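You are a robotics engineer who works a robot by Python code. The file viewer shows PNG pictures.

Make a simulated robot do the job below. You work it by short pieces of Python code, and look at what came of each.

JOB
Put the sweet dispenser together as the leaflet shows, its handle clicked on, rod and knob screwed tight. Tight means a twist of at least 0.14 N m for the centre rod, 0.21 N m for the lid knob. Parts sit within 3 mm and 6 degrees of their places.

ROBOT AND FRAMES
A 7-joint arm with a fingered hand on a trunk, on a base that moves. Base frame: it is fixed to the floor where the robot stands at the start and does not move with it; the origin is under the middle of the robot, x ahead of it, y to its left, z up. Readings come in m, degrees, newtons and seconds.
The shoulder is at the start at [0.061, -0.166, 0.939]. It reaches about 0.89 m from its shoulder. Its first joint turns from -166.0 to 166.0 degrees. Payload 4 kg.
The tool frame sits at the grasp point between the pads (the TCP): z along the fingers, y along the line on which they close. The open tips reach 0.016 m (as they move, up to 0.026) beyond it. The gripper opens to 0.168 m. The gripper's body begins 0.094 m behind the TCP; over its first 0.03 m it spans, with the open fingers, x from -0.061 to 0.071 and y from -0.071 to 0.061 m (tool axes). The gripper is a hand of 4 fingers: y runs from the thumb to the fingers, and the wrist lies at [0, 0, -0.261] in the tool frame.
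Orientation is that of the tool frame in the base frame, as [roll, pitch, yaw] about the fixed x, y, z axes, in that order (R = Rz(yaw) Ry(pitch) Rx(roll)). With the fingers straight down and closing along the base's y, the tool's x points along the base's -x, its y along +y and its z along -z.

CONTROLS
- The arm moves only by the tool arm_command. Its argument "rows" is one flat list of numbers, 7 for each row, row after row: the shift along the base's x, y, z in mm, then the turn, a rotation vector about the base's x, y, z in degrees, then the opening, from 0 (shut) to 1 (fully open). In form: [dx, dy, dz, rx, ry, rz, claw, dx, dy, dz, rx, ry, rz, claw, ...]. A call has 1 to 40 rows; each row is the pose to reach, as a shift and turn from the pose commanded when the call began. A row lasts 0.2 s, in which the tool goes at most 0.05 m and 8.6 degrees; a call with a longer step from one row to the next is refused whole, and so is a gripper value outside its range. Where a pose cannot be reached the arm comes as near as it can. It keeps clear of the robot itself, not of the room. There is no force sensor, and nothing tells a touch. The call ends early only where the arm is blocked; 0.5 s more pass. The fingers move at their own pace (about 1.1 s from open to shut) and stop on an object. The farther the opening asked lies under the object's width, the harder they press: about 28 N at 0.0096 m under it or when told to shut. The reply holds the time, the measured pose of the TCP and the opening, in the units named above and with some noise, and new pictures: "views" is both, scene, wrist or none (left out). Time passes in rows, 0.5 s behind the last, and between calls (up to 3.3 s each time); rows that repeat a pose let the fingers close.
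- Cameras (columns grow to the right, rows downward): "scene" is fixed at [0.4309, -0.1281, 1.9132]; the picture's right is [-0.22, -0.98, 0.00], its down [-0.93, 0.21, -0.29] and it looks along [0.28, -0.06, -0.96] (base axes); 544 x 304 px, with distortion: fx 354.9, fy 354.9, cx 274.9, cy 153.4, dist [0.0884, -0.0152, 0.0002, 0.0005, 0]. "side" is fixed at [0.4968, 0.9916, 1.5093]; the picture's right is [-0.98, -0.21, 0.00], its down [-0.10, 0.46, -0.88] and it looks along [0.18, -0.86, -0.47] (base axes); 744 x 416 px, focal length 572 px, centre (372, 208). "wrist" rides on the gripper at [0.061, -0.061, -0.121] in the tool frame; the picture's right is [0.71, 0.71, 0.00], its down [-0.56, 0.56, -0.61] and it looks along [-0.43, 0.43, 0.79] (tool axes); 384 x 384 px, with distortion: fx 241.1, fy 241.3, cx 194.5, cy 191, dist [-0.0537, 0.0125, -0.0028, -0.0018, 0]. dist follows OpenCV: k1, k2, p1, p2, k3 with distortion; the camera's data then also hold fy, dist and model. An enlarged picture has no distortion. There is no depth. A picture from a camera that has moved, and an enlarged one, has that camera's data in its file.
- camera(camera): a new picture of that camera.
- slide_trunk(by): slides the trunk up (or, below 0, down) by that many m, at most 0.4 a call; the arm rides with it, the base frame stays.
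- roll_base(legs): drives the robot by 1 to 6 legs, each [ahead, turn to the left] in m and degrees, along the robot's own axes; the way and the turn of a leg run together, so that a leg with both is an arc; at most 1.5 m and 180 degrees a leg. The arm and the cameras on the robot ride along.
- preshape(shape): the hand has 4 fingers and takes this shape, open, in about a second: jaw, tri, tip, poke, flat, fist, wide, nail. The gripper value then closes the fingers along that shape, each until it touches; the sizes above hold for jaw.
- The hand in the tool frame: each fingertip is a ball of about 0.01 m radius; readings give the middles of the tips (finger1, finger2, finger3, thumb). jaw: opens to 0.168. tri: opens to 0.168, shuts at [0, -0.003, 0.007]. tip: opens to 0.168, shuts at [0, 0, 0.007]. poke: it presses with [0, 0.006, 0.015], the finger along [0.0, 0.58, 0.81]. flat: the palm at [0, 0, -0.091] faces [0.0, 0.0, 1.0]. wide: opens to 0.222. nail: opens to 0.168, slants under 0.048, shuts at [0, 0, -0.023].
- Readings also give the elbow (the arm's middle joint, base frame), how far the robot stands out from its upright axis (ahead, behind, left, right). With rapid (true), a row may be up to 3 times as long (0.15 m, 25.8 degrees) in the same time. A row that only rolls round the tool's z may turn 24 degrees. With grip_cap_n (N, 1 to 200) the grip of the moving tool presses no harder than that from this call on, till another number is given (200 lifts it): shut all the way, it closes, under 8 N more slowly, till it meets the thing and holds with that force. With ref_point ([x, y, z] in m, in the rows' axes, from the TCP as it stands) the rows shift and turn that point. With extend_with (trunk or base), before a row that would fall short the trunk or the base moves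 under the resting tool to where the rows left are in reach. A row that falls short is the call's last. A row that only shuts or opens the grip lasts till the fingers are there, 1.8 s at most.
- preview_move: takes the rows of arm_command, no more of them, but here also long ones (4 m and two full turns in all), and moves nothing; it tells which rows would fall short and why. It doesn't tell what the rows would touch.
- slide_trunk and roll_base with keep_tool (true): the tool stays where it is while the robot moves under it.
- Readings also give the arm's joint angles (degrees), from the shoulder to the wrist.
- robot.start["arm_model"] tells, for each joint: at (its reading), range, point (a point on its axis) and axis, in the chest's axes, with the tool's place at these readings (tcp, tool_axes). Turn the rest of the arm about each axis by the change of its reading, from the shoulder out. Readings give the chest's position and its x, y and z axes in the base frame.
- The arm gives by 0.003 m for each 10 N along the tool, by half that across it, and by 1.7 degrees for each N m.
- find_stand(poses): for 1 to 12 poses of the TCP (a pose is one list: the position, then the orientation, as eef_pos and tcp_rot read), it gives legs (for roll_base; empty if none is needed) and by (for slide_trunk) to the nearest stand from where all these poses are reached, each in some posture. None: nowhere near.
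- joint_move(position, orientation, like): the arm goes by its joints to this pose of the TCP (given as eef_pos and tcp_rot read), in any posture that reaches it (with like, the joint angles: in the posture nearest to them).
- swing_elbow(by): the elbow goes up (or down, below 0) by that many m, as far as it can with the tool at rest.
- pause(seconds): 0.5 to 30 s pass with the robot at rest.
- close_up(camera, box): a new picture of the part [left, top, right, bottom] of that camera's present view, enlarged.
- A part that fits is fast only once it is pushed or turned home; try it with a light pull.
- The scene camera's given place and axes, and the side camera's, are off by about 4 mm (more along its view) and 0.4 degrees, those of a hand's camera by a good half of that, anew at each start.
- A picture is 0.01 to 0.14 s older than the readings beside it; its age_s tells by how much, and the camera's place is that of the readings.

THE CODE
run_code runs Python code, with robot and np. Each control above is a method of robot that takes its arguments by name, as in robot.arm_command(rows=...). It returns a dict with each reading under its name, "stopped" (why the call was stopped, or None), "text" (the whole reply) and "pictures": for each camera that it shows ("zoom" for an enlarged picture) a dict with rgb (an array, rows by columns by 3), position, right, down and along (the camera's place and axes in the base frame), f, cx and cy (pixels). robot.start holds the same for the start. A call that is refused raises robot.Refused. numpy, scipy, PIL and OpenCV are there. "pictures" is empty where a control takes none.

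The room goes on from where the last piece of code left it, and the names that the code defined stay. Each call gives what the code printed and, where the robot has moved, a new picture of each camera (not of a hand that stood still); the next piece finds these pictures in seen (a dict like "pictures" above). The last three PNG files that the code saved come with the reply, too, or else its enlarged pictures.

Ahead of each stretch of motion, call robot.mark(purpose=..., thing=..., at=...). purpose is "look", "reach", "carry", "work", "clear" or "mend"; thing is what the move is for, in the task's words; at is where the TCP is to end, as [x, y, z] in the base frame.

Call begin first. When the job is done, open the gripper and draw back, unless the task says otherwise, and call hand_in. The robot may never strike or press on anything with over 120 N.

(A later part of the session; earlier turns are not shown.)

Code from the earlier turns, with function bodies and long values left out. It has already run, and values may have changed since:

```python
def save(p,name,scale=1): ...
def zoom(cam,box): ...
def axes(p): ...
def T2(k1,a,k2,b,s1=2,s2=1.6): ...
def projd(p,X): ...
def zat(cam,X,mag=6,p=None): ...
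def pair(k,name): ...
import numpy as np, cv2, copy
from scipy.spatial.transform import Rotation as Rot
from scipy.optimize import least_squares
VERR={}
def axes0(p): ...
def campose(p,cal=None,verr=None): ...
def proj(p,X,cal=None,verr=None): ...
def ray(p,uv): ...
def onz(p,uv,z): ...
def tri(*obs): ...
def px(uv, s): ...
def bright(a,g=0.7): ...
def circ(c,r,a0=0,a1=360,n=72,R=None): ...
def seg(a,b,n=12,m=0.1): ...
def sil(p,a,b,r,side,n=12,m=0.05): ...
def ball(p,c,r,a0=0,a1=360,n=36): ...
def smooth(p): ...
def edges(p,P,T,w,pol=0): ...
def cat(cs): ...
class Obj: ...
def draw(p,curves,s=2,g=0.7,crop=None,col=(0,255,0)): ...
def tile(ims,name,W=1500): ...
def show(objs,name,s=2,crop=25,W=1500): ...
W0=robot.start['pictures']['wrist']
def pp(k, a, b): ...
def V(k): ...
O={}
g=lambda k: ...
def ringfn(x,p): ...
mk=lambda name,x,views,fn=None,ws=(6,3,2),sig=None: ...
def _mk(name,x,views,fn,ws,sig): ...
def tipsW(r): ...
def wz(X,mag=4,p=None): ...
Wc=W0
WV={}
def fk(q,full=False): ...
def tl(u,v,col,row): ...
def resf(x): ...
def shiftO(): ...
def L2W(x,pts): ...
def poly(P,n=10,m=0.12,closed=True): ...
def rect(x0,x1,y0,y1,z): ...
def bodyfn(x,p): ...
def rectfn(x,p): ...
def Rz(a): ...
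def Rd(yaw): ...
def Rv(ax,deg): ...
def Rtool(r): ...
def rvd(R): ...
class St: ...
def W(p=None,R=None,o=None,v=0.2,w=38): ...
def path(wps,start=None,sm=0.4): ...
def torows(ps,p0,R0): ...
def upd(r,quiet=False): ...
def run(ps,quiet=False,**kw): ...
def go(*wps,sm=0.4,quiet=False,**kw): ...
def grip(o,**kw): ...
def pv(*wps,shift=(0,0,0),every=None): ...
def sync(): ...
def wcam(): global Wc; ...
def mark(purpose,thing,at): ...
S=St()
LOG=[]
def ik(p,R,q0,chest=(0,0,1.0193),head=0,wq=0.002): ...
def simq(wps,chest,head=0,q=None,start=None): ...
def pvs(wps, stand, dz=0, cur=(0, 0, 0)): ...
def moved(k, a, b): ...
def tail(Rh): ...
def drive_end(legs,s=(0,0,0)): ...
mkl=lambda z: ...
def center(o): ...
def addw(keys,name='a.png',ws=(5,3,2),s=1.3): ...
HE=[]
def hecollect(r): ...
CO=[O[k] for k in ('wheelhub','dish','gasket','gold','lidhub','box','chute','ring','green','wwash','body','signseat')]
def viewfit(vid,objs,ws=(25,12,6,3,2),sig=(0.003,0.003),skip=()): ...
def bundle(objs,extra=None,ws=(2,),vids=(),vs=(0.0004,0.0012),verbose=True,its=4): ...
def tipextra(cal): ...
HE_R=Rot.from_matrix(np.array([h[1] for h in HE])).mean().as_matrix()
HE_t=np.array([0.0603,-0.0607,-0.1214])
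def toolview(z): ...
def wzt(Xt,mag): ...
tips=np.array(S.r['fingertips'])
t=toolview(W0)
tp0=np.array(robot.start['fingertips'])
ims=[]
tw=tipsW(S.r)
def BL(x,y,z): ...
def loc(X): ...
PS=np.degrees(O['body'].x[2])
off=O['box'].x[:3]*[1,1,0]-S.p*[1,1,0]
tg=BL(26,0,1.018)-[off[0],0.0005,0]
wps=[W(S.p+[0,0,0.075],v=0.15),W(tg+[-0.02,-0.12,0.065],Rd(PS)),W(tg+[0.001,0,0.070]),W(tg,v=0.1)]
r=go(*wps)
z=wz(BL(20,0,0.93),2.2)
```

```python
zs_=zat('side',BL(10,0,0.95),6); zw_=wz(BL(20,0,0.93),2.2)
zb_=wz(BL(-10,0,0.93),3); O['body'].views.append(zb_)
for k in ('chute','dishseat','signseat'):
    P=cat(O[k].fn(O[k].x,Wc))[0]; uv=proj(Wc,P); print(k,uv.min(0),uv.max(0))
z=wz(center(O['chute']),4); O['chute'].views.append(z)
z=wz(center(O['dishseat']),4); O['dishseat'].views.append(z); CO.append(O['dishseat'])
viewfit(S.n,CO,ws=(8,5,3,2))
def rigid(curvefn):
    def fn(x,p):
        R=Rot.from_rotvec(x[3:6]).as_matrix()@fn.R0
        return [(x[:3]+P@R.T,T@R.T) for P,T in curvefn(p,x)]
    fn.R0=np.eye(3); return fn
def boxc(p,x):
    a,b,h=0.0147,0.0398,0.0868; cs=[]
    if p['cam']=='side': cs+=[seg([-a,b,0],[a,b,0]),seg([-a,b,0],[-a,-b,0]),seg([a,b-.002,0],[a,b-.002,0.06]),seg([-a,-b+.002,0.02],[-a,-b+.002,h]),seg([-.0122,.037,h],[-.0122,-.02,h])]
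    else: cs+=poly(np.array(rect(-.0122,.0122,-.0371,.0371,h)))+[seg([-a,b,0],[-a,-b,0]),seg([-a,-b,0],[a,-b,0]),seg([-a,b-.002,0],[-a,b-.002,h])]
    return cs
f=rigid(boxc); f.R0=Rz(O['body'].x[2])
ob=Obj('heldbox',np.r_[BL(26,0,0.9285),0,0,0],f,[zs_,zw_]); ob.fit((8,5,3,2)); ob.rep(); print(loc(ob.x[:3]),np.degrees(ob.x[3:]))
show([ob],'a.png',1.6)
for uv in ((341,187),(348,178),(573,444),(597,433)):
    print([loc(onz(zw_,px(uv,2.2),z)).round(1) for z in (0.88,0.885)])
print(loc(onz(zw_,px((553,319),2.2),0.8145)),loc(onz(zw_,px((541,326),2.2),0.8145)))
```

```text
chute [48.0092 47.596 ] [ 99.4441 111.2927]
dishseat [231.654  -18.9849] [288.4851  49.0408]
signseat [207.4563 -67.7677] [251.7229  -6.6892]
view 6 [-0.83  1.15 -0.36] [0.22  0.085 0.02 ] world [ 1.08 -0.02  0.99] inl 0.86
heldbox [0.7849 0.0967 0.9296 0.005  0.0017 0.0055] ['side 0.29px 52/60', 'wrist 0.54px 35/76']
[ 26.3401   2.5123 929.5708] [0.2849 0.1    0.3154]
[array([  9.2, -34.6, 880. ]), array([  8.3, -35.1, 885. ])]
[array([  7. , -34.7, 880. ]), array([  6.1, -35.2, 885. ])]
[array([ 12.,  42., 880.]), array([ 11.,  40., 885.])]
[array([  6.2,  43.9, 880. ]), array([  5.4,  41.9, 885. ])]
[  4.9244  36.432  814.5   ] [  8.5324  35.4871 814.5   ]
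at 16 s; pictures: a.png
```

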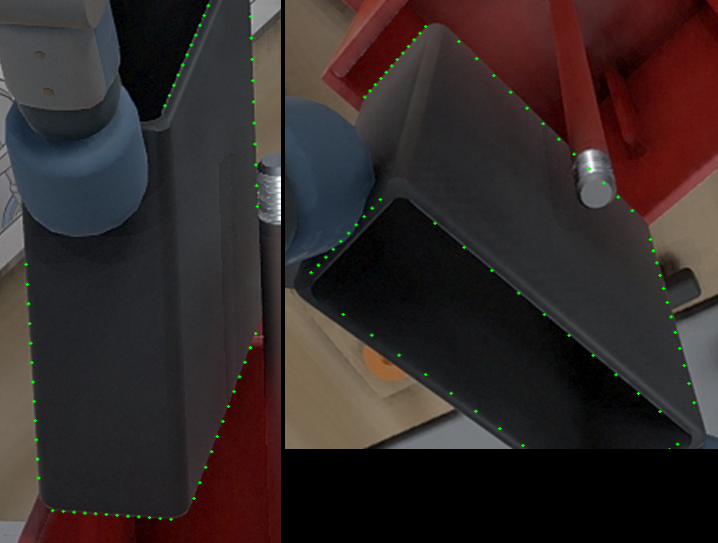

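```python
d=Rz(O['body'].x[2])@np.array([-0.0004,-0.0024,0])
p1=S.p+d
mark('carry','coin box',[p1[0],p1[1],0.9362])
r=go(W(p1+[0,0,-0.003],Rz(np.radians(-0.3))@S.R,v=0.02),W([p1[0],p1[1],0.9362],v=0.07)); hecollect(r)
z=zat('side',BL(10,0,0.92),6); tile([draw(z,[BL(26,40,0.933)],1.8)],'a.png')
```

```text
t 18.7 stop None tcp [0.7816 0.0918 0.9371] err mm [-1.1  0.6  0.9] deg [-0.1  -0.01  0.2 ] open 0.0751
  q [2.3, -14.8, 8.4, 104.1, 0.2, 67.5, -95.1] chest [0.2105, 0.1555, 1.0194] tips [[97.6, 0.3, 5.3], [0.5, 47.1, 6.3], [-96.8, 0.3, 5.0], [0.4, -46.1, 6.9]]
at 19 s; pictures: scene, wrist, side, a.png
```

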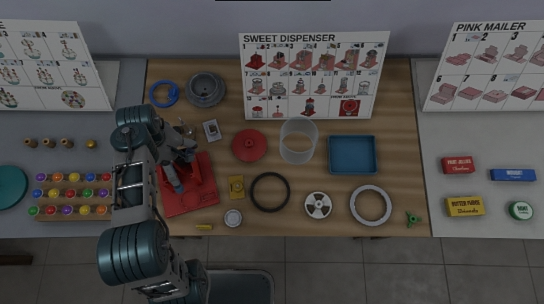

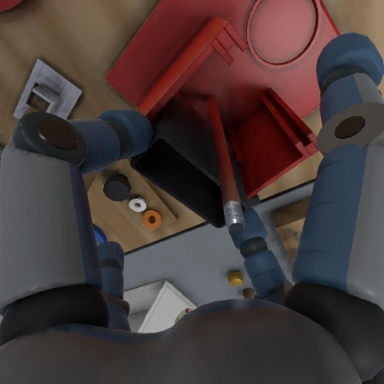

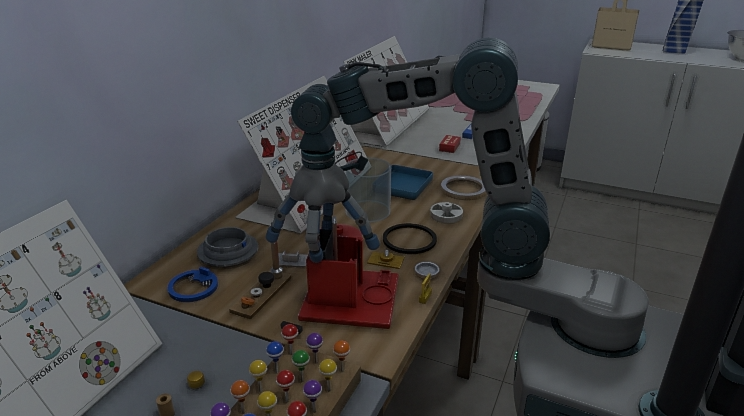

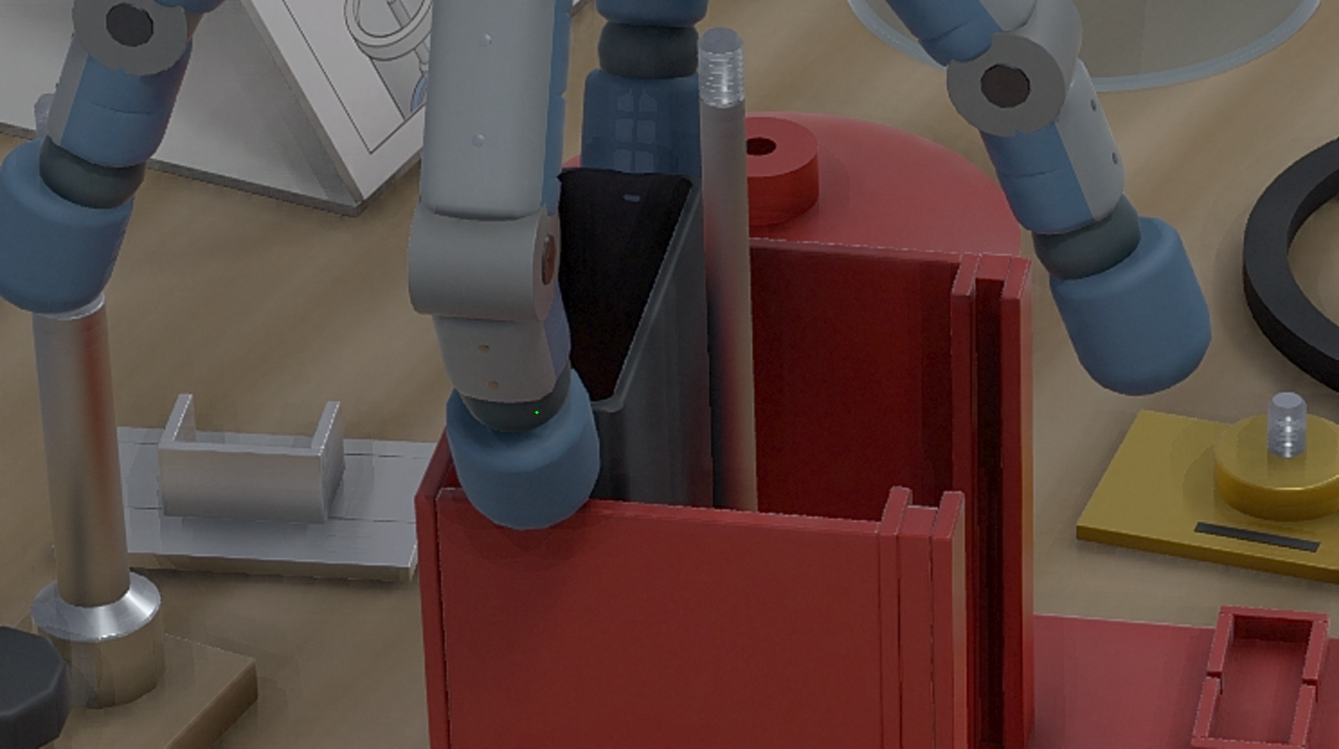

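```python
mark('clear','coin box',S.p+[0,0,0.085])
r=go(W(None,None,0.082),W(None,None,0.088),W(S.p+[0,0,0.085],None,0.11,v=0.15),sm=0.2); hecollect(r)
z=wz(BL(20,0,0.90),2.4); zbox1=z; tile([draw(z,poly(np.array([BL(26+a,b,0.9015) for a,b in ((-14.6,-39.8),(14.6,-39.8),(14.6,39.8),(-14.6,39.8))])),2)],'a.png')
O['body'].views.append(z)
O['chute'].views.append(wz(center(O['chute']),4)); O['dishseat'].views.append(wz(center(O['dishseat']),4))
viewfit(S.n,CO,ws=(8,5,3,2))
dx=O['dish'].x
print(pv(W([0.66,0.02,1.0],Rd(-20)),W([dx[0],dx[1],0.88],Rd(-45)),W([dx[0],dx[1],0.82]),W([dx[0],dx[1],0.88]),W(BL(-83,0,0.87),Rd(PS-90)),W(BL(-83,0,0.835)),W(BL(-83,0,0.9)),W([0.583,0.055,0.85],Rd(-102.8))))
```

```text
t 20.6 stop None tcp [0.7808 0.0922 1.0208] err mm [-1.9  1.  -0.4] deg [-0.09 -0.11  0.2 ] open 0.1085
  q [1.5, -13.9, 5.8, 90.3, 0.6, 83.8, -95.8] chest [0.2105, 0.1555, 1.0193] tips [[124.0, 0.5, -11.7], [0.0, 63.5, 7.7], [-123.0, -0.4, -11.8], [-0.3, -64.1, 5.9]]
view 8 [-0.03  3.81  0.83] [ 0.591  0.233 -0.265] world [2.32 2.64 1.69] inl 0.83
every row is in reach
at 21 s; pictures: scene, wrist, side, a.png
```

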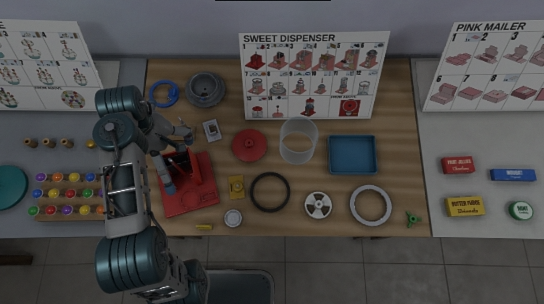

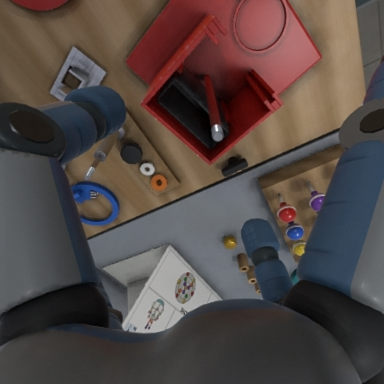

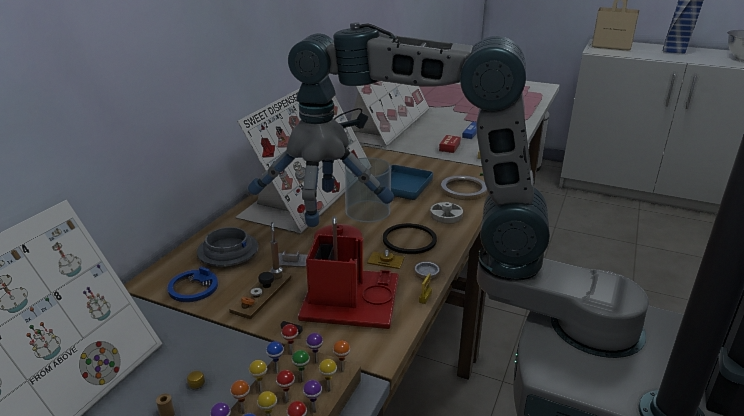

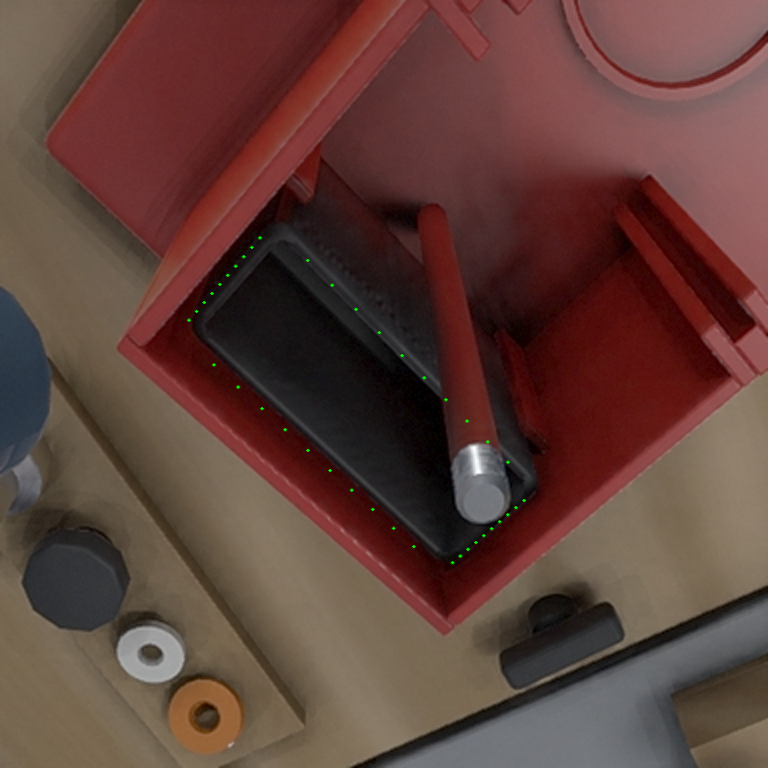

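```python
O['chute'].views.pop()
O['wwash'].views.append(wz(center(O['wwash']),6))
VERR[8]=np.zeros(6); viewfit(8,CO,ws=(10,6,3,2),sig=(0.002,0.001))
bundle(CO,extra=tipextra,vids=[0,1,3,5,6,8],ws=(3,2),vs=(0.0007,0.0007))
c=BL(26,0,0.9015)
ob=Obj('boxin',[c[0],c[1],O['body'].x[2],0.9015,0.0146,0.0397,0.0122,0.0371],rectfn,[zbox1,zat('side',c)],sig=[1,1,1,1,1e-5,1e-5,1e-5,1e-5]); ob.fit((8,4,2)); ob.rep(); print(loc([*ob.x[:2],ob.x[3]]))
show([ob],'a.png',1.6)
E=np.array([np.array(l[4]['eef_pos'])-l[1] for l in LOG[2:]]); print((E*1000).round(1),E.mean(0)*1000)
print(np.array([h[0] for h in HE]).mean(0),np.array([h[0] for h in HE]).std(0))
```

```text
view 8 [ 0.44  1.89 -0.06] [ 0.121 -0.011  0.037] world [0.62 1.39 1.2 ] inl 0.88
scene [ 3.82 -1.64 -6.64] [ 0.36  -0.109 -0.242]
side [ 0.68 -0.09 -3.17] [-0.105 -0.077 -0.206]
wrist [ 1.72 -3.36  0.42] [ 0.089 -0.04   0.394]
0 [-0.42 -0.69 -0.12] [0.056 0.015 0.012]
1 [-0.03 -0.35  0.2 ] [-0.003 -0.064  0.022]
3 [ 0.51 -0.34 -0.2 ] [-0.044  0.018 -0.009]
5 [0.52 0.53 0.43] [-0.025  0.025 -0.029]
6 [-0.57 -0.48 -0.34] [0.02  0.002 0.014]
8 [0.36 0.6  0.06] [0.002 0.001 0.011]
wheelhub [ 0.5741 -0.3001  0.8322  0.012   0.0048] ['scene 0.15px 119/120', 'side 0.19px 113/120', 'wrist 0.14px 118/120', 'wrist 0.22px 118/120', 'wrist 0.07px 119/120', 'wrist 0.13px 120/120']
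dish [ 0.5907 -0.0335  0.8109  0.0262  0.0229] ['scene 0.08px 120/120', 'side 0.05px 117/120', 'wrist 0.11px 117/120', 'wrist 0.09px 120/120']
gasket [ 0.6482 -0.1623  0.8079  0.0641  0.0545] ['scene 0.14px 93/120', 'side 0.09px 119/120', 'wrist 0.08px 119/120', 'wrist 0.07px 118/120', 'wrist 0.09px 116/120']
gold [ 0.6859 -0.0607 -0.086   0.8036  0.0369  0.0229] ['scene 0.15px 40/40', 'side 0.22px 36/40', 'wrist 0.15px 40/40', 'wrist 0.16px 40/40']
lidhub [ 0.8148 -0.1279  0.833   0.013   0.0038] ['scene 0.06px 118/120', 'side 0.09px 82/120', 'wrist 0.17px 106/120', 'wrist 0.12px 95/120', 'wrist 0.11px 100/120', 'wrist 0.11px 117/120']
box [ 0.6729 -0.2939 -0.0188  0.8875  0.0146  0.0399  0.0122  0.0369] ['scene 0.28px 63/80', 'side 0.21px 77/80', 'wrist 0.26px 66/80', 'wrist 0.41px 51/80']
chute [ 0.8935 -0.0155  0.1208  0.8034  0.0371  0.0231] ['scene 0.14px 40/40', 'wrist 0.17px 36/40', 'wrist 0.14px 40/40']
ring [ 0.541  -0.4584  0.814   0.0632  0.0509] ['scene 0.17px 110/120', 'side 0.08px 118/120']
green [ 0.4745 -0.5711  0.8135  0.011   0.0046] ['scene 0.08px 120/120', 'side 0.14px 116/120']
wwash [0.9142 0.1328 0.821  0.0111 0.0044] ['scene 0.13px 116/120', 'side 0.06px 120/120', 'wrist 0.14px 116/120']
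body [0.7585 0.0918 0.0753 0.9179 0.0468 0.0467 0.0035 0.004 ] ['scene 0.11px 119/124', 'side 0.32px 96/124', 'wrist 0.16px 68/124', 'wrist 0.13px 107/124']
signseat [0.6731 0.0269 0.0741 0.8197 0.0108 0.0238 0.0078 0.0209] ['scene 0.13px 70/80', 'side 0.20px 79/80']
dishseat [0.6743 0.0833 0.818  0.0307 0.0285] ['scene 0.61px 64/120', 'side 0.82px 39/120', 'wrist 0.84px 25/120', 'wrist 0.80px 29/120']
boxin [0.7836 0.0956 0.0732 0.902  0.0128 0.0397 0.0128 0.0371] ['wrist 0.61px 46/80', 'side 0.16px 52/80']
[ 25.2473   1.8951 902.0309]
[[-2.  -0.3 -0.9]
 [-0.6  0.7 -0.5]
 [-0.7  0.5 -0.8]
 [-0.7  0.8  0.1]
 [-1.1  0.6  0.9]
 [-1.9  1.  -0.4]] [-1.1607  0.5473 -0.2667]
[ 0.0593 -0.0616 -0.1216] [0.0007 0.0009 0.0007]
at 21 s; pictures: a.png
```

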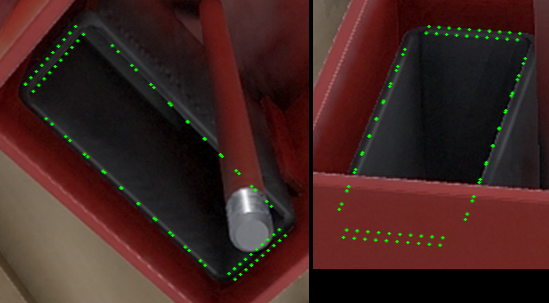

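```python
HE_t=np.array([0.0606,-0.0606,-0.1214])
def tcpvis(z):
    o,R=campose(z,{'wrist':np.zeros(6)}); Rt=R.T@HE_R
    return o-Rt@HE_t,Rt
for k,z in [(3,WV[(3,'box')]),(5,WV[(5,'wheelhub')]),(6,zb_),(8,zbox1)]:
    p,R=tcpvis(z); l=[l for l in LOG if l[0]==k][0]; print(k,((p-l[1])*1000).round(1),rvd(R@l[2].T).round(2))
O['dishseat'].x=np.r_[BL(-82.9,0,0.8177),0.031,0.0284]; O['dishseat'].fit((3,2)); O['dishseat'].rep(); print(loc(O['dishseat'].x[:3]))
dx=O['dish'].x
mark('reach','dish',[dx[0],dx[1],0.818])
r=robot.preshape(shape='jaw'); S.o=0.168; upd(r)
r=go(W([0.66,0.02,1.01],Rd(-22),0.10),W([dx[0],dx[1],0.875],Rd(-45),0.068)); hecollect(r)
```

```text
3 [ 0.4 -0.7 -0.1] [ 0.1   0.13 -0.08]
5 [ 0.3 -1.1 -0.2] [ 0.03  0.11 -0.11]
6 [ 0.   0.3 -0.5] [-0.05  0.02 -0.03]
8 [-0.3  0.6  0.8] [-0.05 -0.07  0.27]
dishseat [0.6756 0.0855 0.8179 0.031  0.0284] ['scene 0.21px 120/120', 'side 0.17px 117/120', 'wrist 0.12px 86/120', 'wrist 0.60px 65/120']
[-83.1379  -0.1008 817.9335]
t 21.5 stop None tcp [0.7807 0.0921 1.0204] err mm [-2.   0.9 -0.8] deg [-0.1  -0.01  0.2 ] open 0.1677
  q [1.5, -13.9, 5.9, 90.3, 0.6, 83.8, -95.7] chest [0.2105, 0.1555, 1.0194] tips [[95.5, 0.1, 5.6], [-0.5, 93.2, 7.1], [-94.7, -0.2, 5.3], [-0.2, -93.5, 7.5]]
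t 24.0 stop None tcp [ 0.5893 -0.0323  0.8735] err mm [-1.4  1.2 -1.5] deg [ 0.14  0.14 -0.2 ] open 0.0658
  q [16.8, -2.8, -18.8, 146.1, -0.1, 52.9, -72.0] chest [0.2105, 0.1556, 1.0194] tips [[39.3, -0.9, 4.7], [-0.1, 39.7, 5.0], [-37.1, -0.2, 5.3], [-0.1, -40.4, 5.1]]
at 24 s; pictures: scene, wrist, side
```

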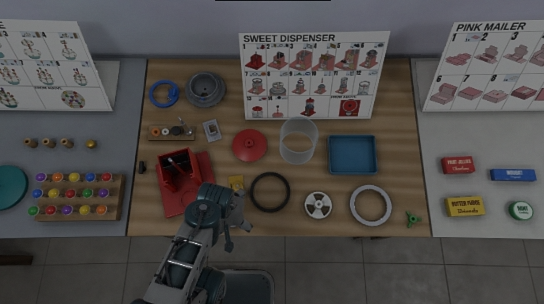

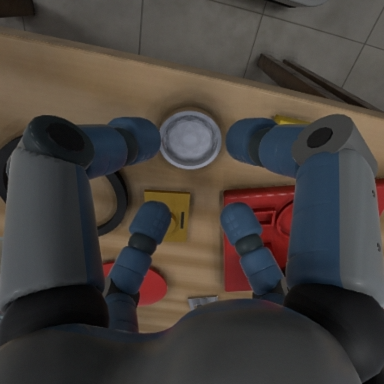

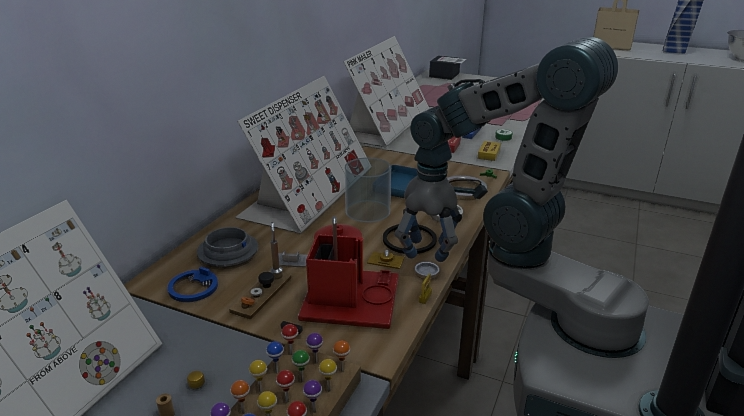

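```python
addw(['dish','gold','signseat'],'a.png'); viewfit(S.n,CO,ws=(20,10,5,3,2),sig=(0.002,0.001))
p,R=tcpvis(WV[(S.n,'dish')]); print((p-S.p)*1000,rvd(R@S.R.T))
# table height from the feet of parts
for k,r_,cam in (('dish',0.0262,1),):
    o=O[k]; f=lambda x,p:[circ([o.x[0],o.x[1],x[0]],r_,30,160,30)]
    t=Obj('foot',[0.8005],f,[o.views[cam]]); t.fit((3,2)); t.rep()
o=O['gasket']; t=Obj('foot',[0.8005],lambda x,p:[circ([o.x[0],o.x[1],x[0]],o.x[3],30,160,30)],[o.views[1]]); t.fit((3,2)); t.rep()
o=O['gold']; t=Obj('foot',[0.8005],lambda x,p:[seg(*L2W(o.x,[[-.036,.023,x[0]],[.036,.023,x[0]]]),20)],[o.views[1]]); t.fit((2,2)); t.rep()
o=O['dishseat']; t=Obj('plate',[0.8145],lambda x,p:[circ([o.x[0],o.x[1],x[0]],o.x[3],30,160,30)],[o.views[1]]); t.fit((3,2)); t.rep()
z=zat('side',S.p+[0,0,0.01],6); tw=S.p+np.array([[43,0,7],[0,43,7],[-43,0,7],[0,-43,7]])*1e-3@S.R.T; tile([draw(z,[ball(z,x,0.01) for x in tw],1.8)],'b.png')
```

```text
view 10 [ 1.55 -2.35 -0.81] [-0.014 -0.185  0.019] world [-2.35  1.56 -0.79] inl 0.98
[-2.0919  2.0591 -1.1596] [ 0.0463  0.113  -0.2519]
foot [0.8001] ['side 0.97px 10/30']
foot [0.8001] ['side 0.07px 30/30']
foot [0.8001] ['side 0.03px 20/20']
plate [0.814] ['side 0.10px 30/30']
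at 24 s; pictures: a.png, b.png
```

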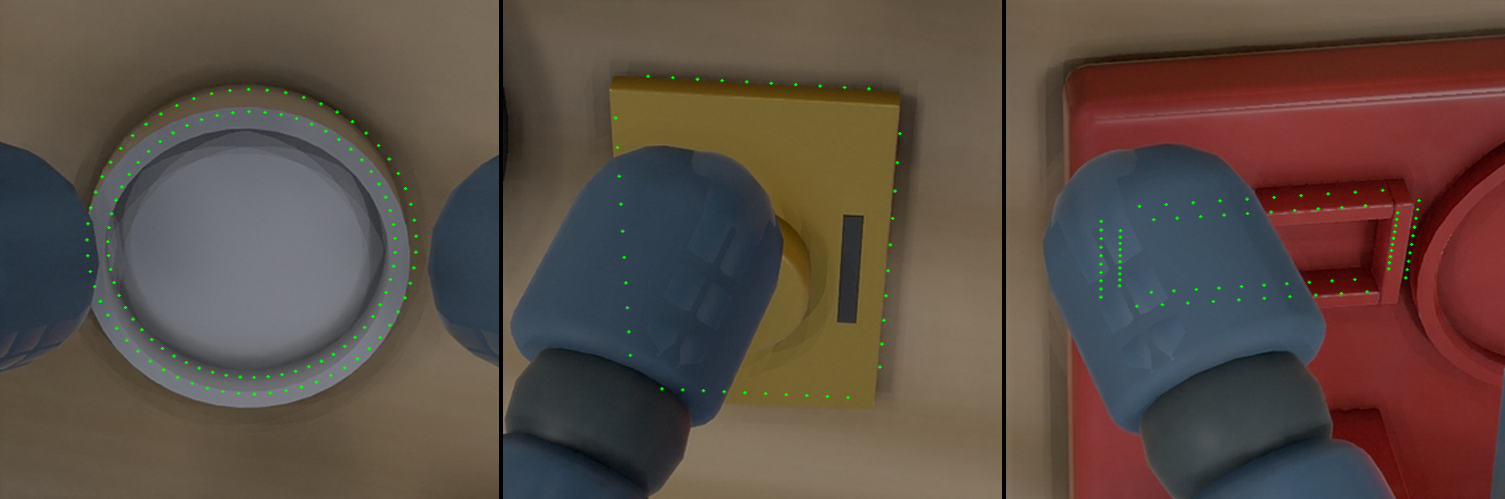

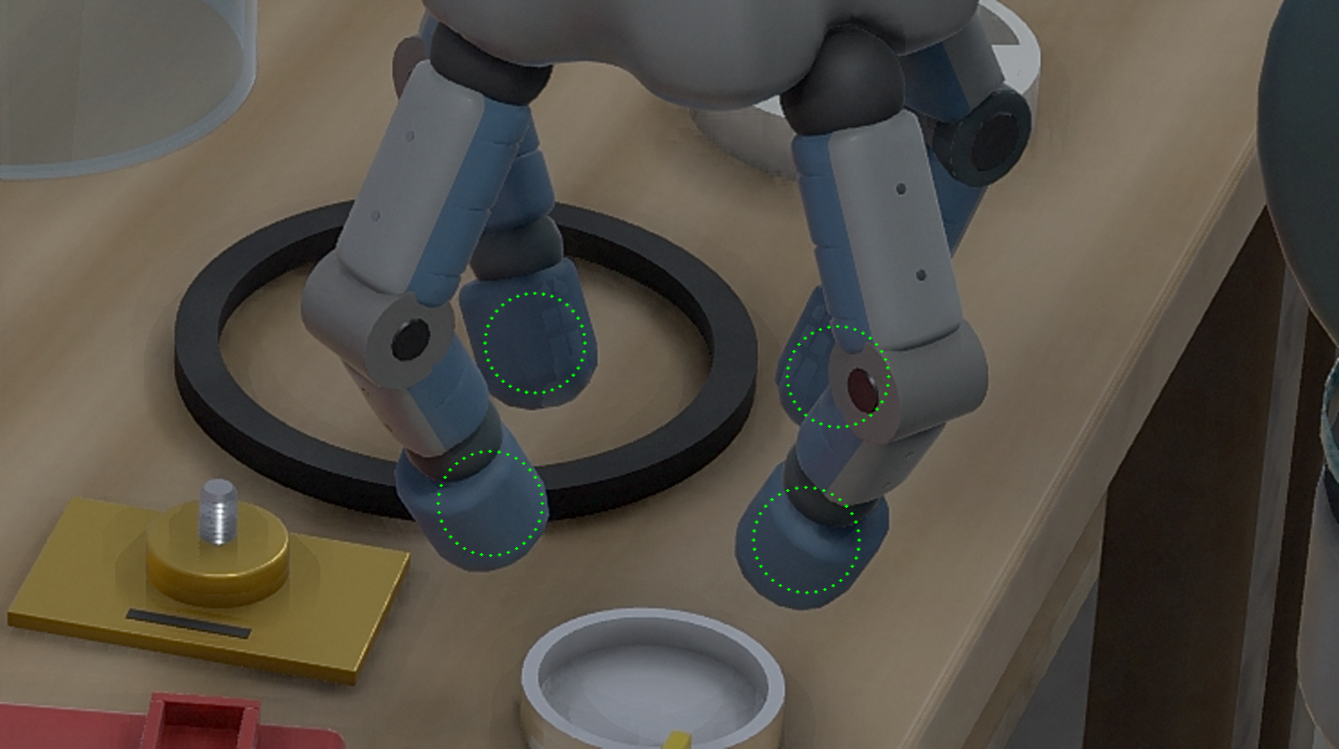

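```python
CO=[o for o in CO if o.name!='box']+[O['box']]
bundle(CO,extra=tipextra,vids=[0,1,3,5,6,8,10],ws=(3,2),vs=(0.0007,0.0007),verbose=False)
for k,z in [(3,WV[(3,'box')]),(5,WV[(5,'wheelhub')]),(6,zb_),(8,zbox1),(10,WV[(10,'dish')])]:
    p,R=tcpvis(z); l=[l for l in LOG if l[0]==k][0]; print(k,((p-l[1])*1000).round(1),rvd(R@l[2].T).round(2))
print(O['dish'].x,O['body'].x,O['gold'].x)
z=zat('side',S.p+[0,0,0.01],6); zj=z
def hitplane(p,uv,P,n):
    o,d=ray(p,uv); return o+d*((P-o)@n)/(d@n)
# joint caps of the two near fingers, on their side faces
for uv,ax,s in (((411,339),1,1),((862,391),0,1)):
    n=S.R[:,1-ax]; n=n*np.sign(n@(campose(z)[0]-S.p))
    X=hitplane(z,px(uv,1.8),S.p+n*0.0112,n); print(S.R.T@(X-S.p)*1000)
```

```text
scene [ 5.31 -1.98 -6.22] [ 0.357 -0.097 -0.205]
side [ 0.4  -0.67 -1.51] [-0.102 -0.049 -0.185]
wrist [ 0.76 -4.66  0.01] [ 0.079 -0.087  0.405]
0 [-0.3  -0.53 -0.04] [0.054 0.021 0.014]
1 [-0.18 -0.01  0.34] [-0.009 -0.061  0.024]
3 [ 0.48 -0.18 -0.39] [-0.044  0.022 -0.007]
5 [0.47 0.69 0.26] [-0.027  0.024 -0.027]
6 [-0.78 -0.45 -0.4 ] [0.026 0.006 0.015]
8 [0.19 0.52 0.35] [-0.006 -0.009 -0.014]
10 [ 0.29 -1.05 -0.13] [ 0.011 -0.008  0.016]
3 [ 0.5 -0.7  0.2] [ 0.1   0.14 -0.08]
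5 [ 0.3 -1.1  0. ] [ 0.03  0.11 -0.12]
6 [ 0.2  0.1 -0.4] [-0.05  0.03 -0.02]
8 [-0.   0.6  0.6] [-0.06 -0.09  0.29]
10 [-0.7  1.3 -0.9] [ 0.18  0.14 -0.14]
[ 0.5908 -0.0352  0.8107  0.0262  0.0229] [0.7587 0.09   0.0749 0.9176 0.0468 0.0466 0.0035 0.004 ] [ 0.686  -0.0624 -0.0866  0.8033  0.0369  0.023 ]
[ 11.2     71.52   -45.6628]
[ 68.2356  11.2    -43.8223]
at 24 s; pictures: 214_zoom.png
```

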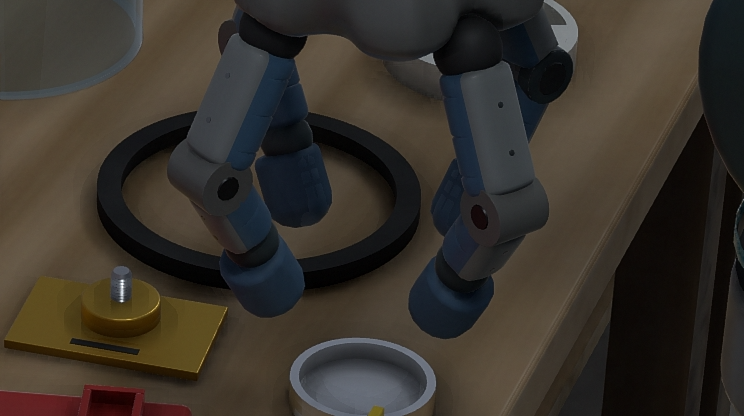

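```python
mark('reach','dish',[0.5912,-0.0362,0.8177])
r=go(W([0.5912,-0.0362,0.8177],None,0.064,v=0.08)); hecollect(r)
zpre=wz(center(O['dish']),2.0); O['dish'].views.append(zpre); viewfit(S.n,CO,ws=(15,8,4,2),sig=(0.002,0.0005)); p,R=tcpvis(zpre); print((p-S.p)*1000)
r=grip(0.044,grip_cap_n=12); hecollect(r)
zg=wz(center(O['dish']),2.0)
z=zat('side',S.p+[0,0,0.01],6); tile([draw(z,O['dish'].fn(O['dish'].x,z),1.8)],'a.png')
tile([draw(zpre,O['dish'].fn(O['dish'].x,zpre),1.8),draw(zg,[],1.8)],'b.png')
```

```text
t 25.7 stop None tcp [ 0.5916 -0.0346  0.8175] err mm [ 0.4  1.6 -0.2] deg [ 0.07  0.07 -0.2 ] open 0.0641
  q [37.5, -38.2, -3.8, 146.1, 0.0, 37.8, -57.5] chest [0.2105, 0.1555, 1.0187] tips [[40.9, 0.5, 7.0], [-0.4, 41.9, 6.1], [-42.5, -0.5, 6.3], [0.1, -41.0, 6.6]]
view 11 [-0.08 -0.54 12.94] [0.001 0.    0.   ] world [  7.52  -0.11 -10.55] inl 0.68
[ 8.613   0.13   -9.7204]
t 27.0 stop None tcp [ 0.5914 -0.0346  0.8175] err mm [ 0.2  1.6 -0.2] deg [ 0.07  0.07 -0.2 ] open 0.0505
  q [37.4, -38.1, -3.8, 146.1, 0.0, 37.8, -57.5] chest [0.2104, 0.1555, 1.0187] tips [[33.0, -0.3, 5.2], [-0.6, 31.9, 5.6], [-31.4, -0.4, 6.1], [0.1, -32.9, 6.0]]
at 27 s; pictures: scene, wrist, side, a.png, b.png
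```

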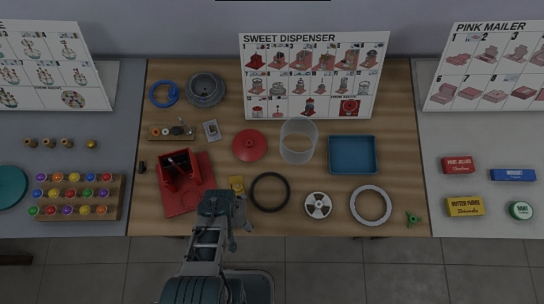

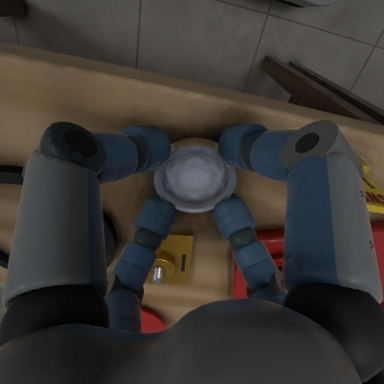

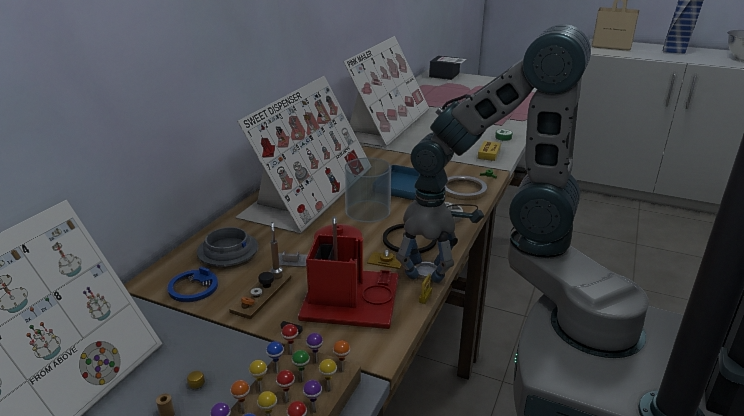

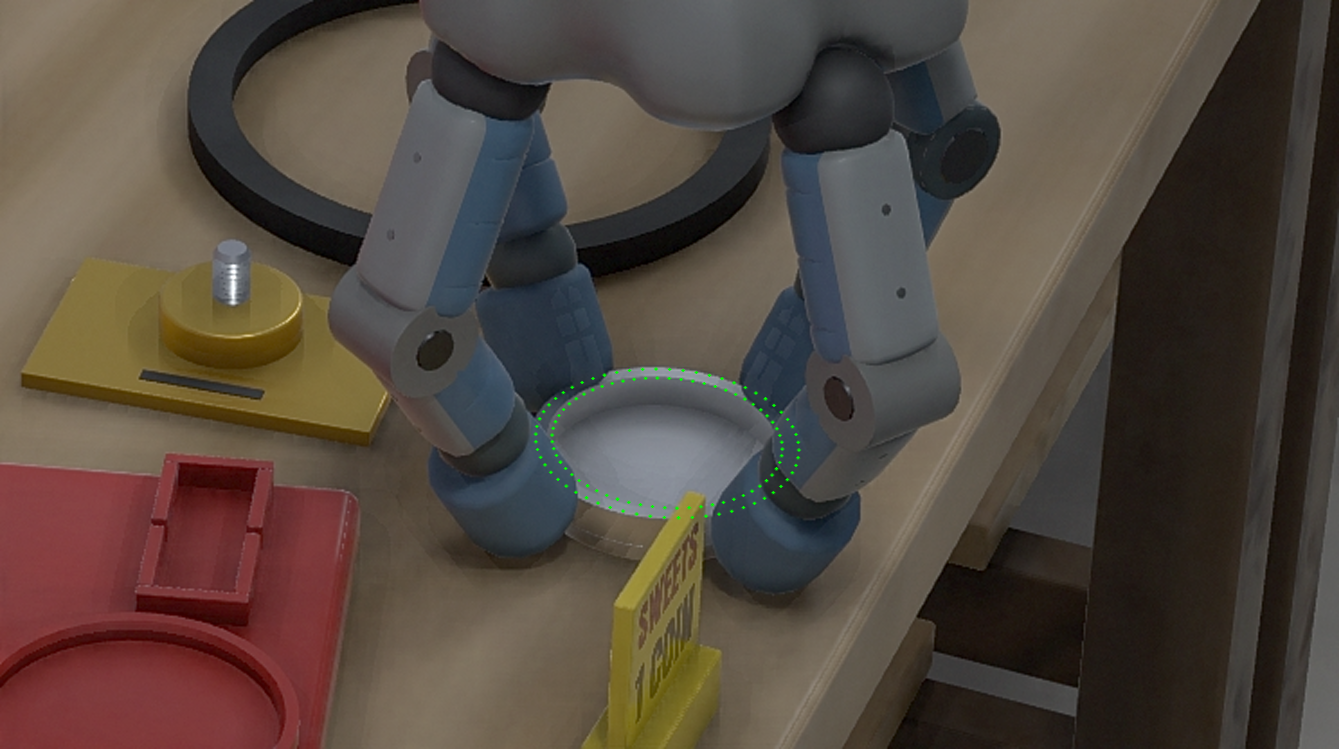

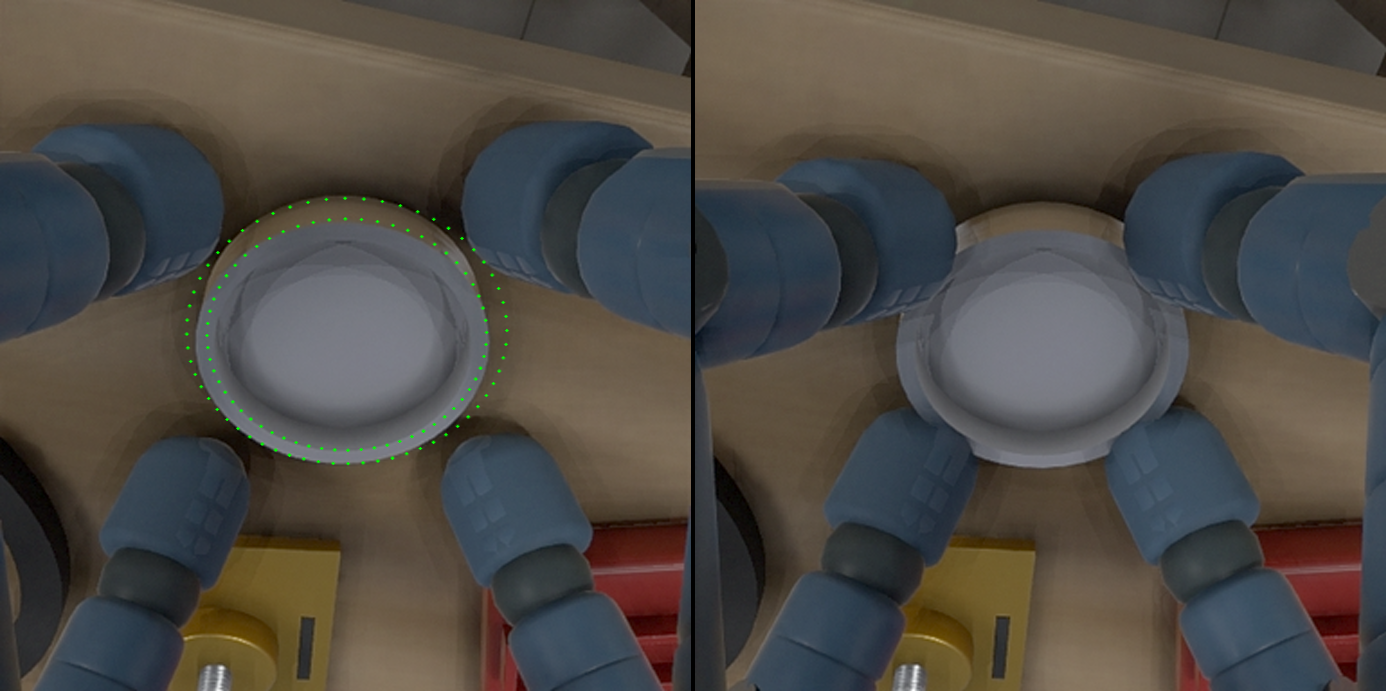

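```python
O['dish'].views.pop(); VERR.pop(11,None)
tv=toolview(zg)
od=Obj('dish in hand',[0,0,0.0072,0.0262,0.0229],ringfn,[tv]); 
def fitfix(o,free,ws=(6,3,2)):
    for w in ws:
        o.measure(w)
        def f(y):
            x=o.x.copy(); x[free]=y; return o.res(x)
        o.x[free]=least_squares(f,o.x[free],loss='cauchy',f_scale=max(0.4,w/5),x_scale=1e-3).x
    o.measure(2); o.rep()
fitfix(od,[0,1,2],(5,3,2)); show([od],'a.png',2)
yaw=PS-77
wps=[W(S.p+[0,0,0.06],v=0.12),W(BL(-135,-11,0.878),Rd(yaw),v=0.15),W(BL(-83,0,0.862),v=0.08),W(BL(-83,0,0.843),v=0.05)]
print(pv(*wps))
mark('carry','dish',BL(-83,0,0.8355))
r=go(*wps); hecollect(r)
zw_=wz(BL(-83,0,0.825),1.8); zs_=zat('side',BL(-83,0,0.83),6)
tile([draw(zw_,O['dishseat'].fn(O['dishseat'].x,zw_),2),draw(zs_,O['dishseat'].fn(O['dishseat'].x,zs_),1.5)],'b.png',1900)
```

```text
dish in hand [0.0001 0.0011 0.0063 0.0262 0.0229] ['wrist 0.31px 87/120']
every row is in reach
t 30.1 stop None tcp [0.6742 0.0855 0.8422] err mm [-1.7  1.7 -0.8] deg [-0.06  0.19 -0.1 ] open 0.0502
  q [24.1, -46.7, 2.9, 131.9, 0.0, 45.5, -8.0] chest [0.2104, 0.1556, 1.0187] tips [[33.0, -0.3, 5.2], [-0.6, 31.9, 5.6], [-31.4, -0.4, 6.1], [0.0, -33.1, 5.0]]
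at 30 s; pictures: scene, wrist, side, a.png, b.png
```

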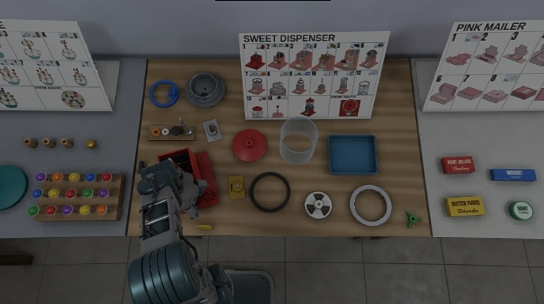

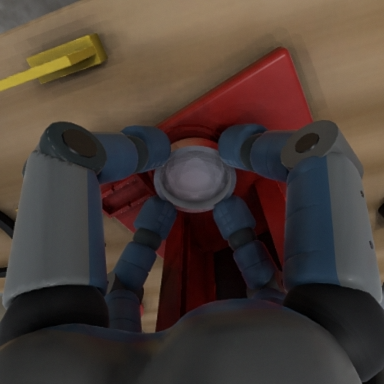

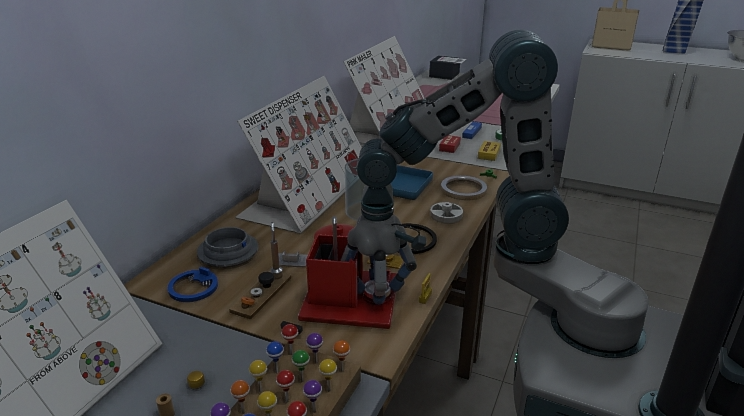

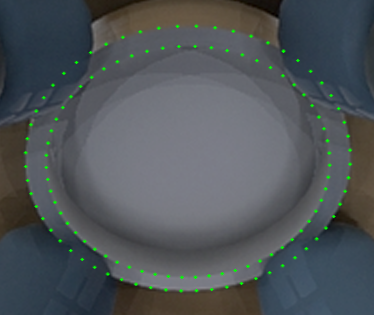

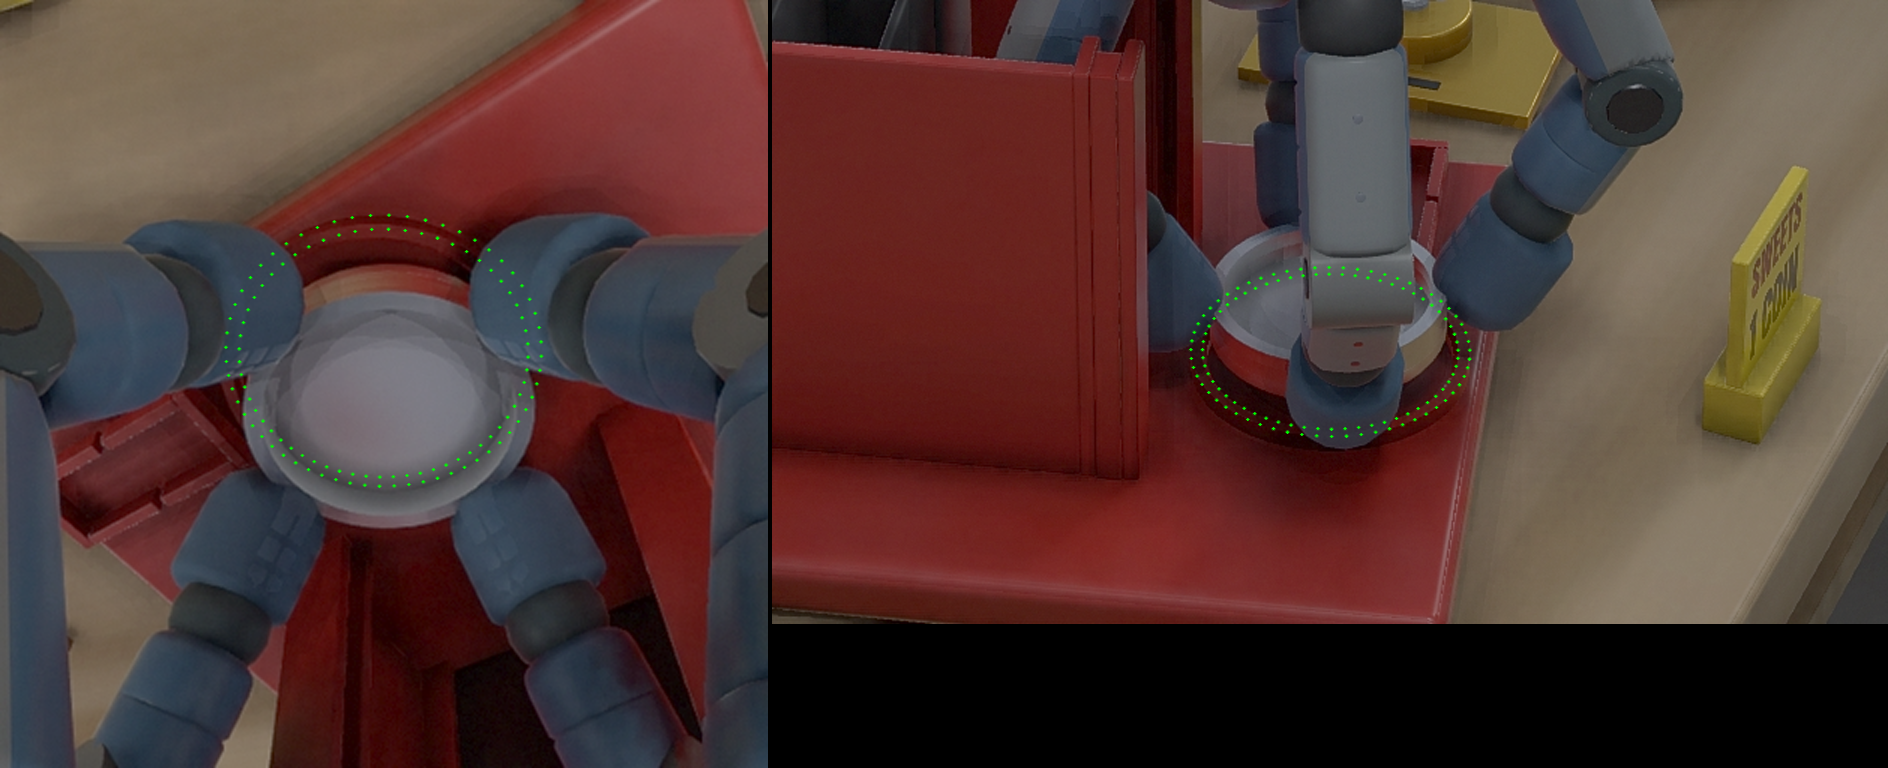

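```python
O['signseat'].views.append(wz(center(O['signseat']),4)); O['dishseat'].views.append(zw_)
viewfit(S.n,CO,ws=(8,4,2),sig=(0.001,0.0005)); p,R=tcpvis(zw_); print((p-S.p)*1000)
od=Obj('dish held',np.r_[p+R@[0,0.001,0.0063],0.0262,0.0229],ringfn,[zw_,zs_]); fitfix(od,[0,1,2],(4,3,2)); print(loc(od.x[:3]),loc(O['dishseat'].x[:3]))
tile([draw(v,od.fn(od.x,v)+O['signseat'].fn(O['signseat'].x,v),2,crop=30) for v in od.views],'a.png')
```

```text
view 13 [-0.72 -0.31  0.08] [ 0.001 -0.002 -0.007] world [-0.51 -0.55 -0.25] inl 0.8
[-0.706  -0.4131 -0.9128]
dish held [0.676  0.0838 0.8362 0.0262 0.0229] ['wrist 0.36px 85/120', 'side 0.77px 26/120']
[-82.9772   0.0351 836.2127] [-83.0685  -0.1342 817.6382]
at 30 s; pictures: a.png
```

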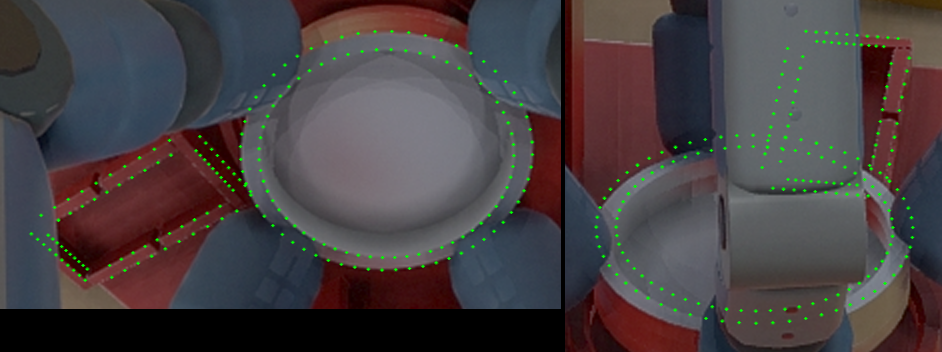

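```python
od.x[:3]+=[0.0005,0,-0.0016]; od.views=[zs_]; fitfix(od,[0,2],(4,3,2)); print(loc(od.x[:3]))
od.views=[zw_,zs_]; fitfix(od,[0,1,2],(3,2,2)); print(loc(od.x[:3]))
tile([draw(v,od.fn(od.x,v),2,crop=30) for v in od.views],'a.png')
e=O['dishseat'].x[:3]-od.x[:3]; print(e*1000)
```

```text
dish held [0.6769 0.0838 0.8336 0.0262 0.0229] ['side 0.36px 64/120']
[-81.9992  -0.0383 833.6094]
dish held [0.677  0.084  0.8338 0.0262 0.0229] ['wrist 0.99px 37/120', 'side 0.45px 57/120']
[-81.8972   0.087  833.7809]
[ -1.1515  -0.3083 -16.1428]
at 30 s; pictures: a.png
```

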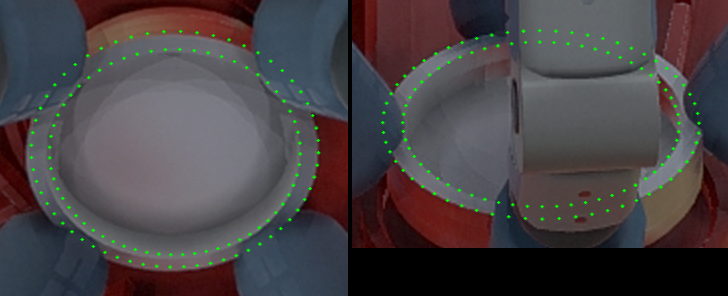

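```python
pd=S.p+[-0.0007,-0.0003,-0.0075]
mark('carry','dish',pd)
r=go(W(pd,v=0.03),sm=0.2)
mark('clear','dish',BL(-135,-11,0.88))
r=go(W(None,None,0.060),sm=0.2)
O['sign'].x[:2]=[0.5828,0.0535];O['sign'].x[3]=0.847; O['sign'].fit((4,2,2)); O['sign'].rep()
sx=O['sign'].x; sy=np.degrees(sx[2])
Rs=Rv(Rz(sx[2])@[1,0,0],8)@Rd(sy-90); print(Rs[:,2])
pg=np.array([sx[0],sx[1],sx[3]-0.010])-Rs@[0,0.0005,0.007]
wps=[W(pd+[0,0,0.02],v=0.08),W(BL(-135,-11,0.88),v=0.12),W(pg-Rs[:,2]*0.035,Rs,0.056,v=0.12)]
print(pv(*wps,W(pg)))
mark('reach','price sign',pg)
r=go(*wps); hecollect(r)
c=BL(-83,0,0.8247); od=Obj('dish in',np.r_[c,0.0262,0.0229],ringfn,[zat('side',c),wz(c,3.5)]); fitfix(od,[0,1,2],(6,3,2)); print(loc(od.x[:3]))
zsg=wz(center(O['sign']),3)
tile([draw(v,od.fn(od.x,v),1.6,crop=60) for v in od.views]+[draw(zsg,O['sign'].fn(O['sign'].x,zsg),1.6)],'a.png')
```

```text
t 30.9 stop None tcp [0.6731 0.0842 0.8347] err mm [-2.1  0.7 -0.8] deg [-0.06  0.19 -0.1 ] open 0.0505
  q [24.1, -46.6, 3.8, 132.5, 0.0, 43.9, -8.0] chest [0.2105, 0.1555, 1.0187] tips [[33.0, -0.3, 5.2], [-0.6, 31.9, 5.6], [-31.4, -0.4, 6.1], [-0.1, -32.5, 5.7]]
t 32.2 stop None tcp [0.6733 0.0843 0.8347] err mm [-1.9  0.8 -0.8] deg [-0.13  0.07  0.  ] open 0.0577
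  q [24.1, -46.7, 3.8, 132.5, 0.1, 43.8, -8.1] chest [0.2104, 0.1557, 1.0187] tips [[38.0, -0.6, 5.7], [0.3, 35.7, 6.4], [-34.1, 0.5, 6.3], [0.5, -36.8, 6.4]]
sign [ 0.5827  0.0538 -0.2217  0.8473  0.0019  0.0199] ['scene 0.15px 40/40', 'side 0.14px 40/40']
[ 0.0306  0.1358 -0.9903]
every row is in reach
t 34.7 stop None tcp [0.5793 0.0499 0.8795] err mm [-1.6  1.7  0.6] deg [ 0.08 -0.12 -0.21] open 0.0568
  q [48.2, -62.0, -13.0, 140.7, -12.2, 49.8, 22.8] chest [0.2103, 0.1554, 1.0186] tips [[38.3, -0.5, 7.1], [-0.2, 38.1, 6.0], [-38.3, 0.1, 7.7], [-0.2, -37.6, 6.7]]
dish in [0.6764 0.0836 0.8237 0.0262 0.0229] ['side 0.32px 119/120', 'wrist 0.81px 11/120']
[-82.5742  -0.215  823.6787]
at 35 s; pictures: scene, wrist, side, a.png
```

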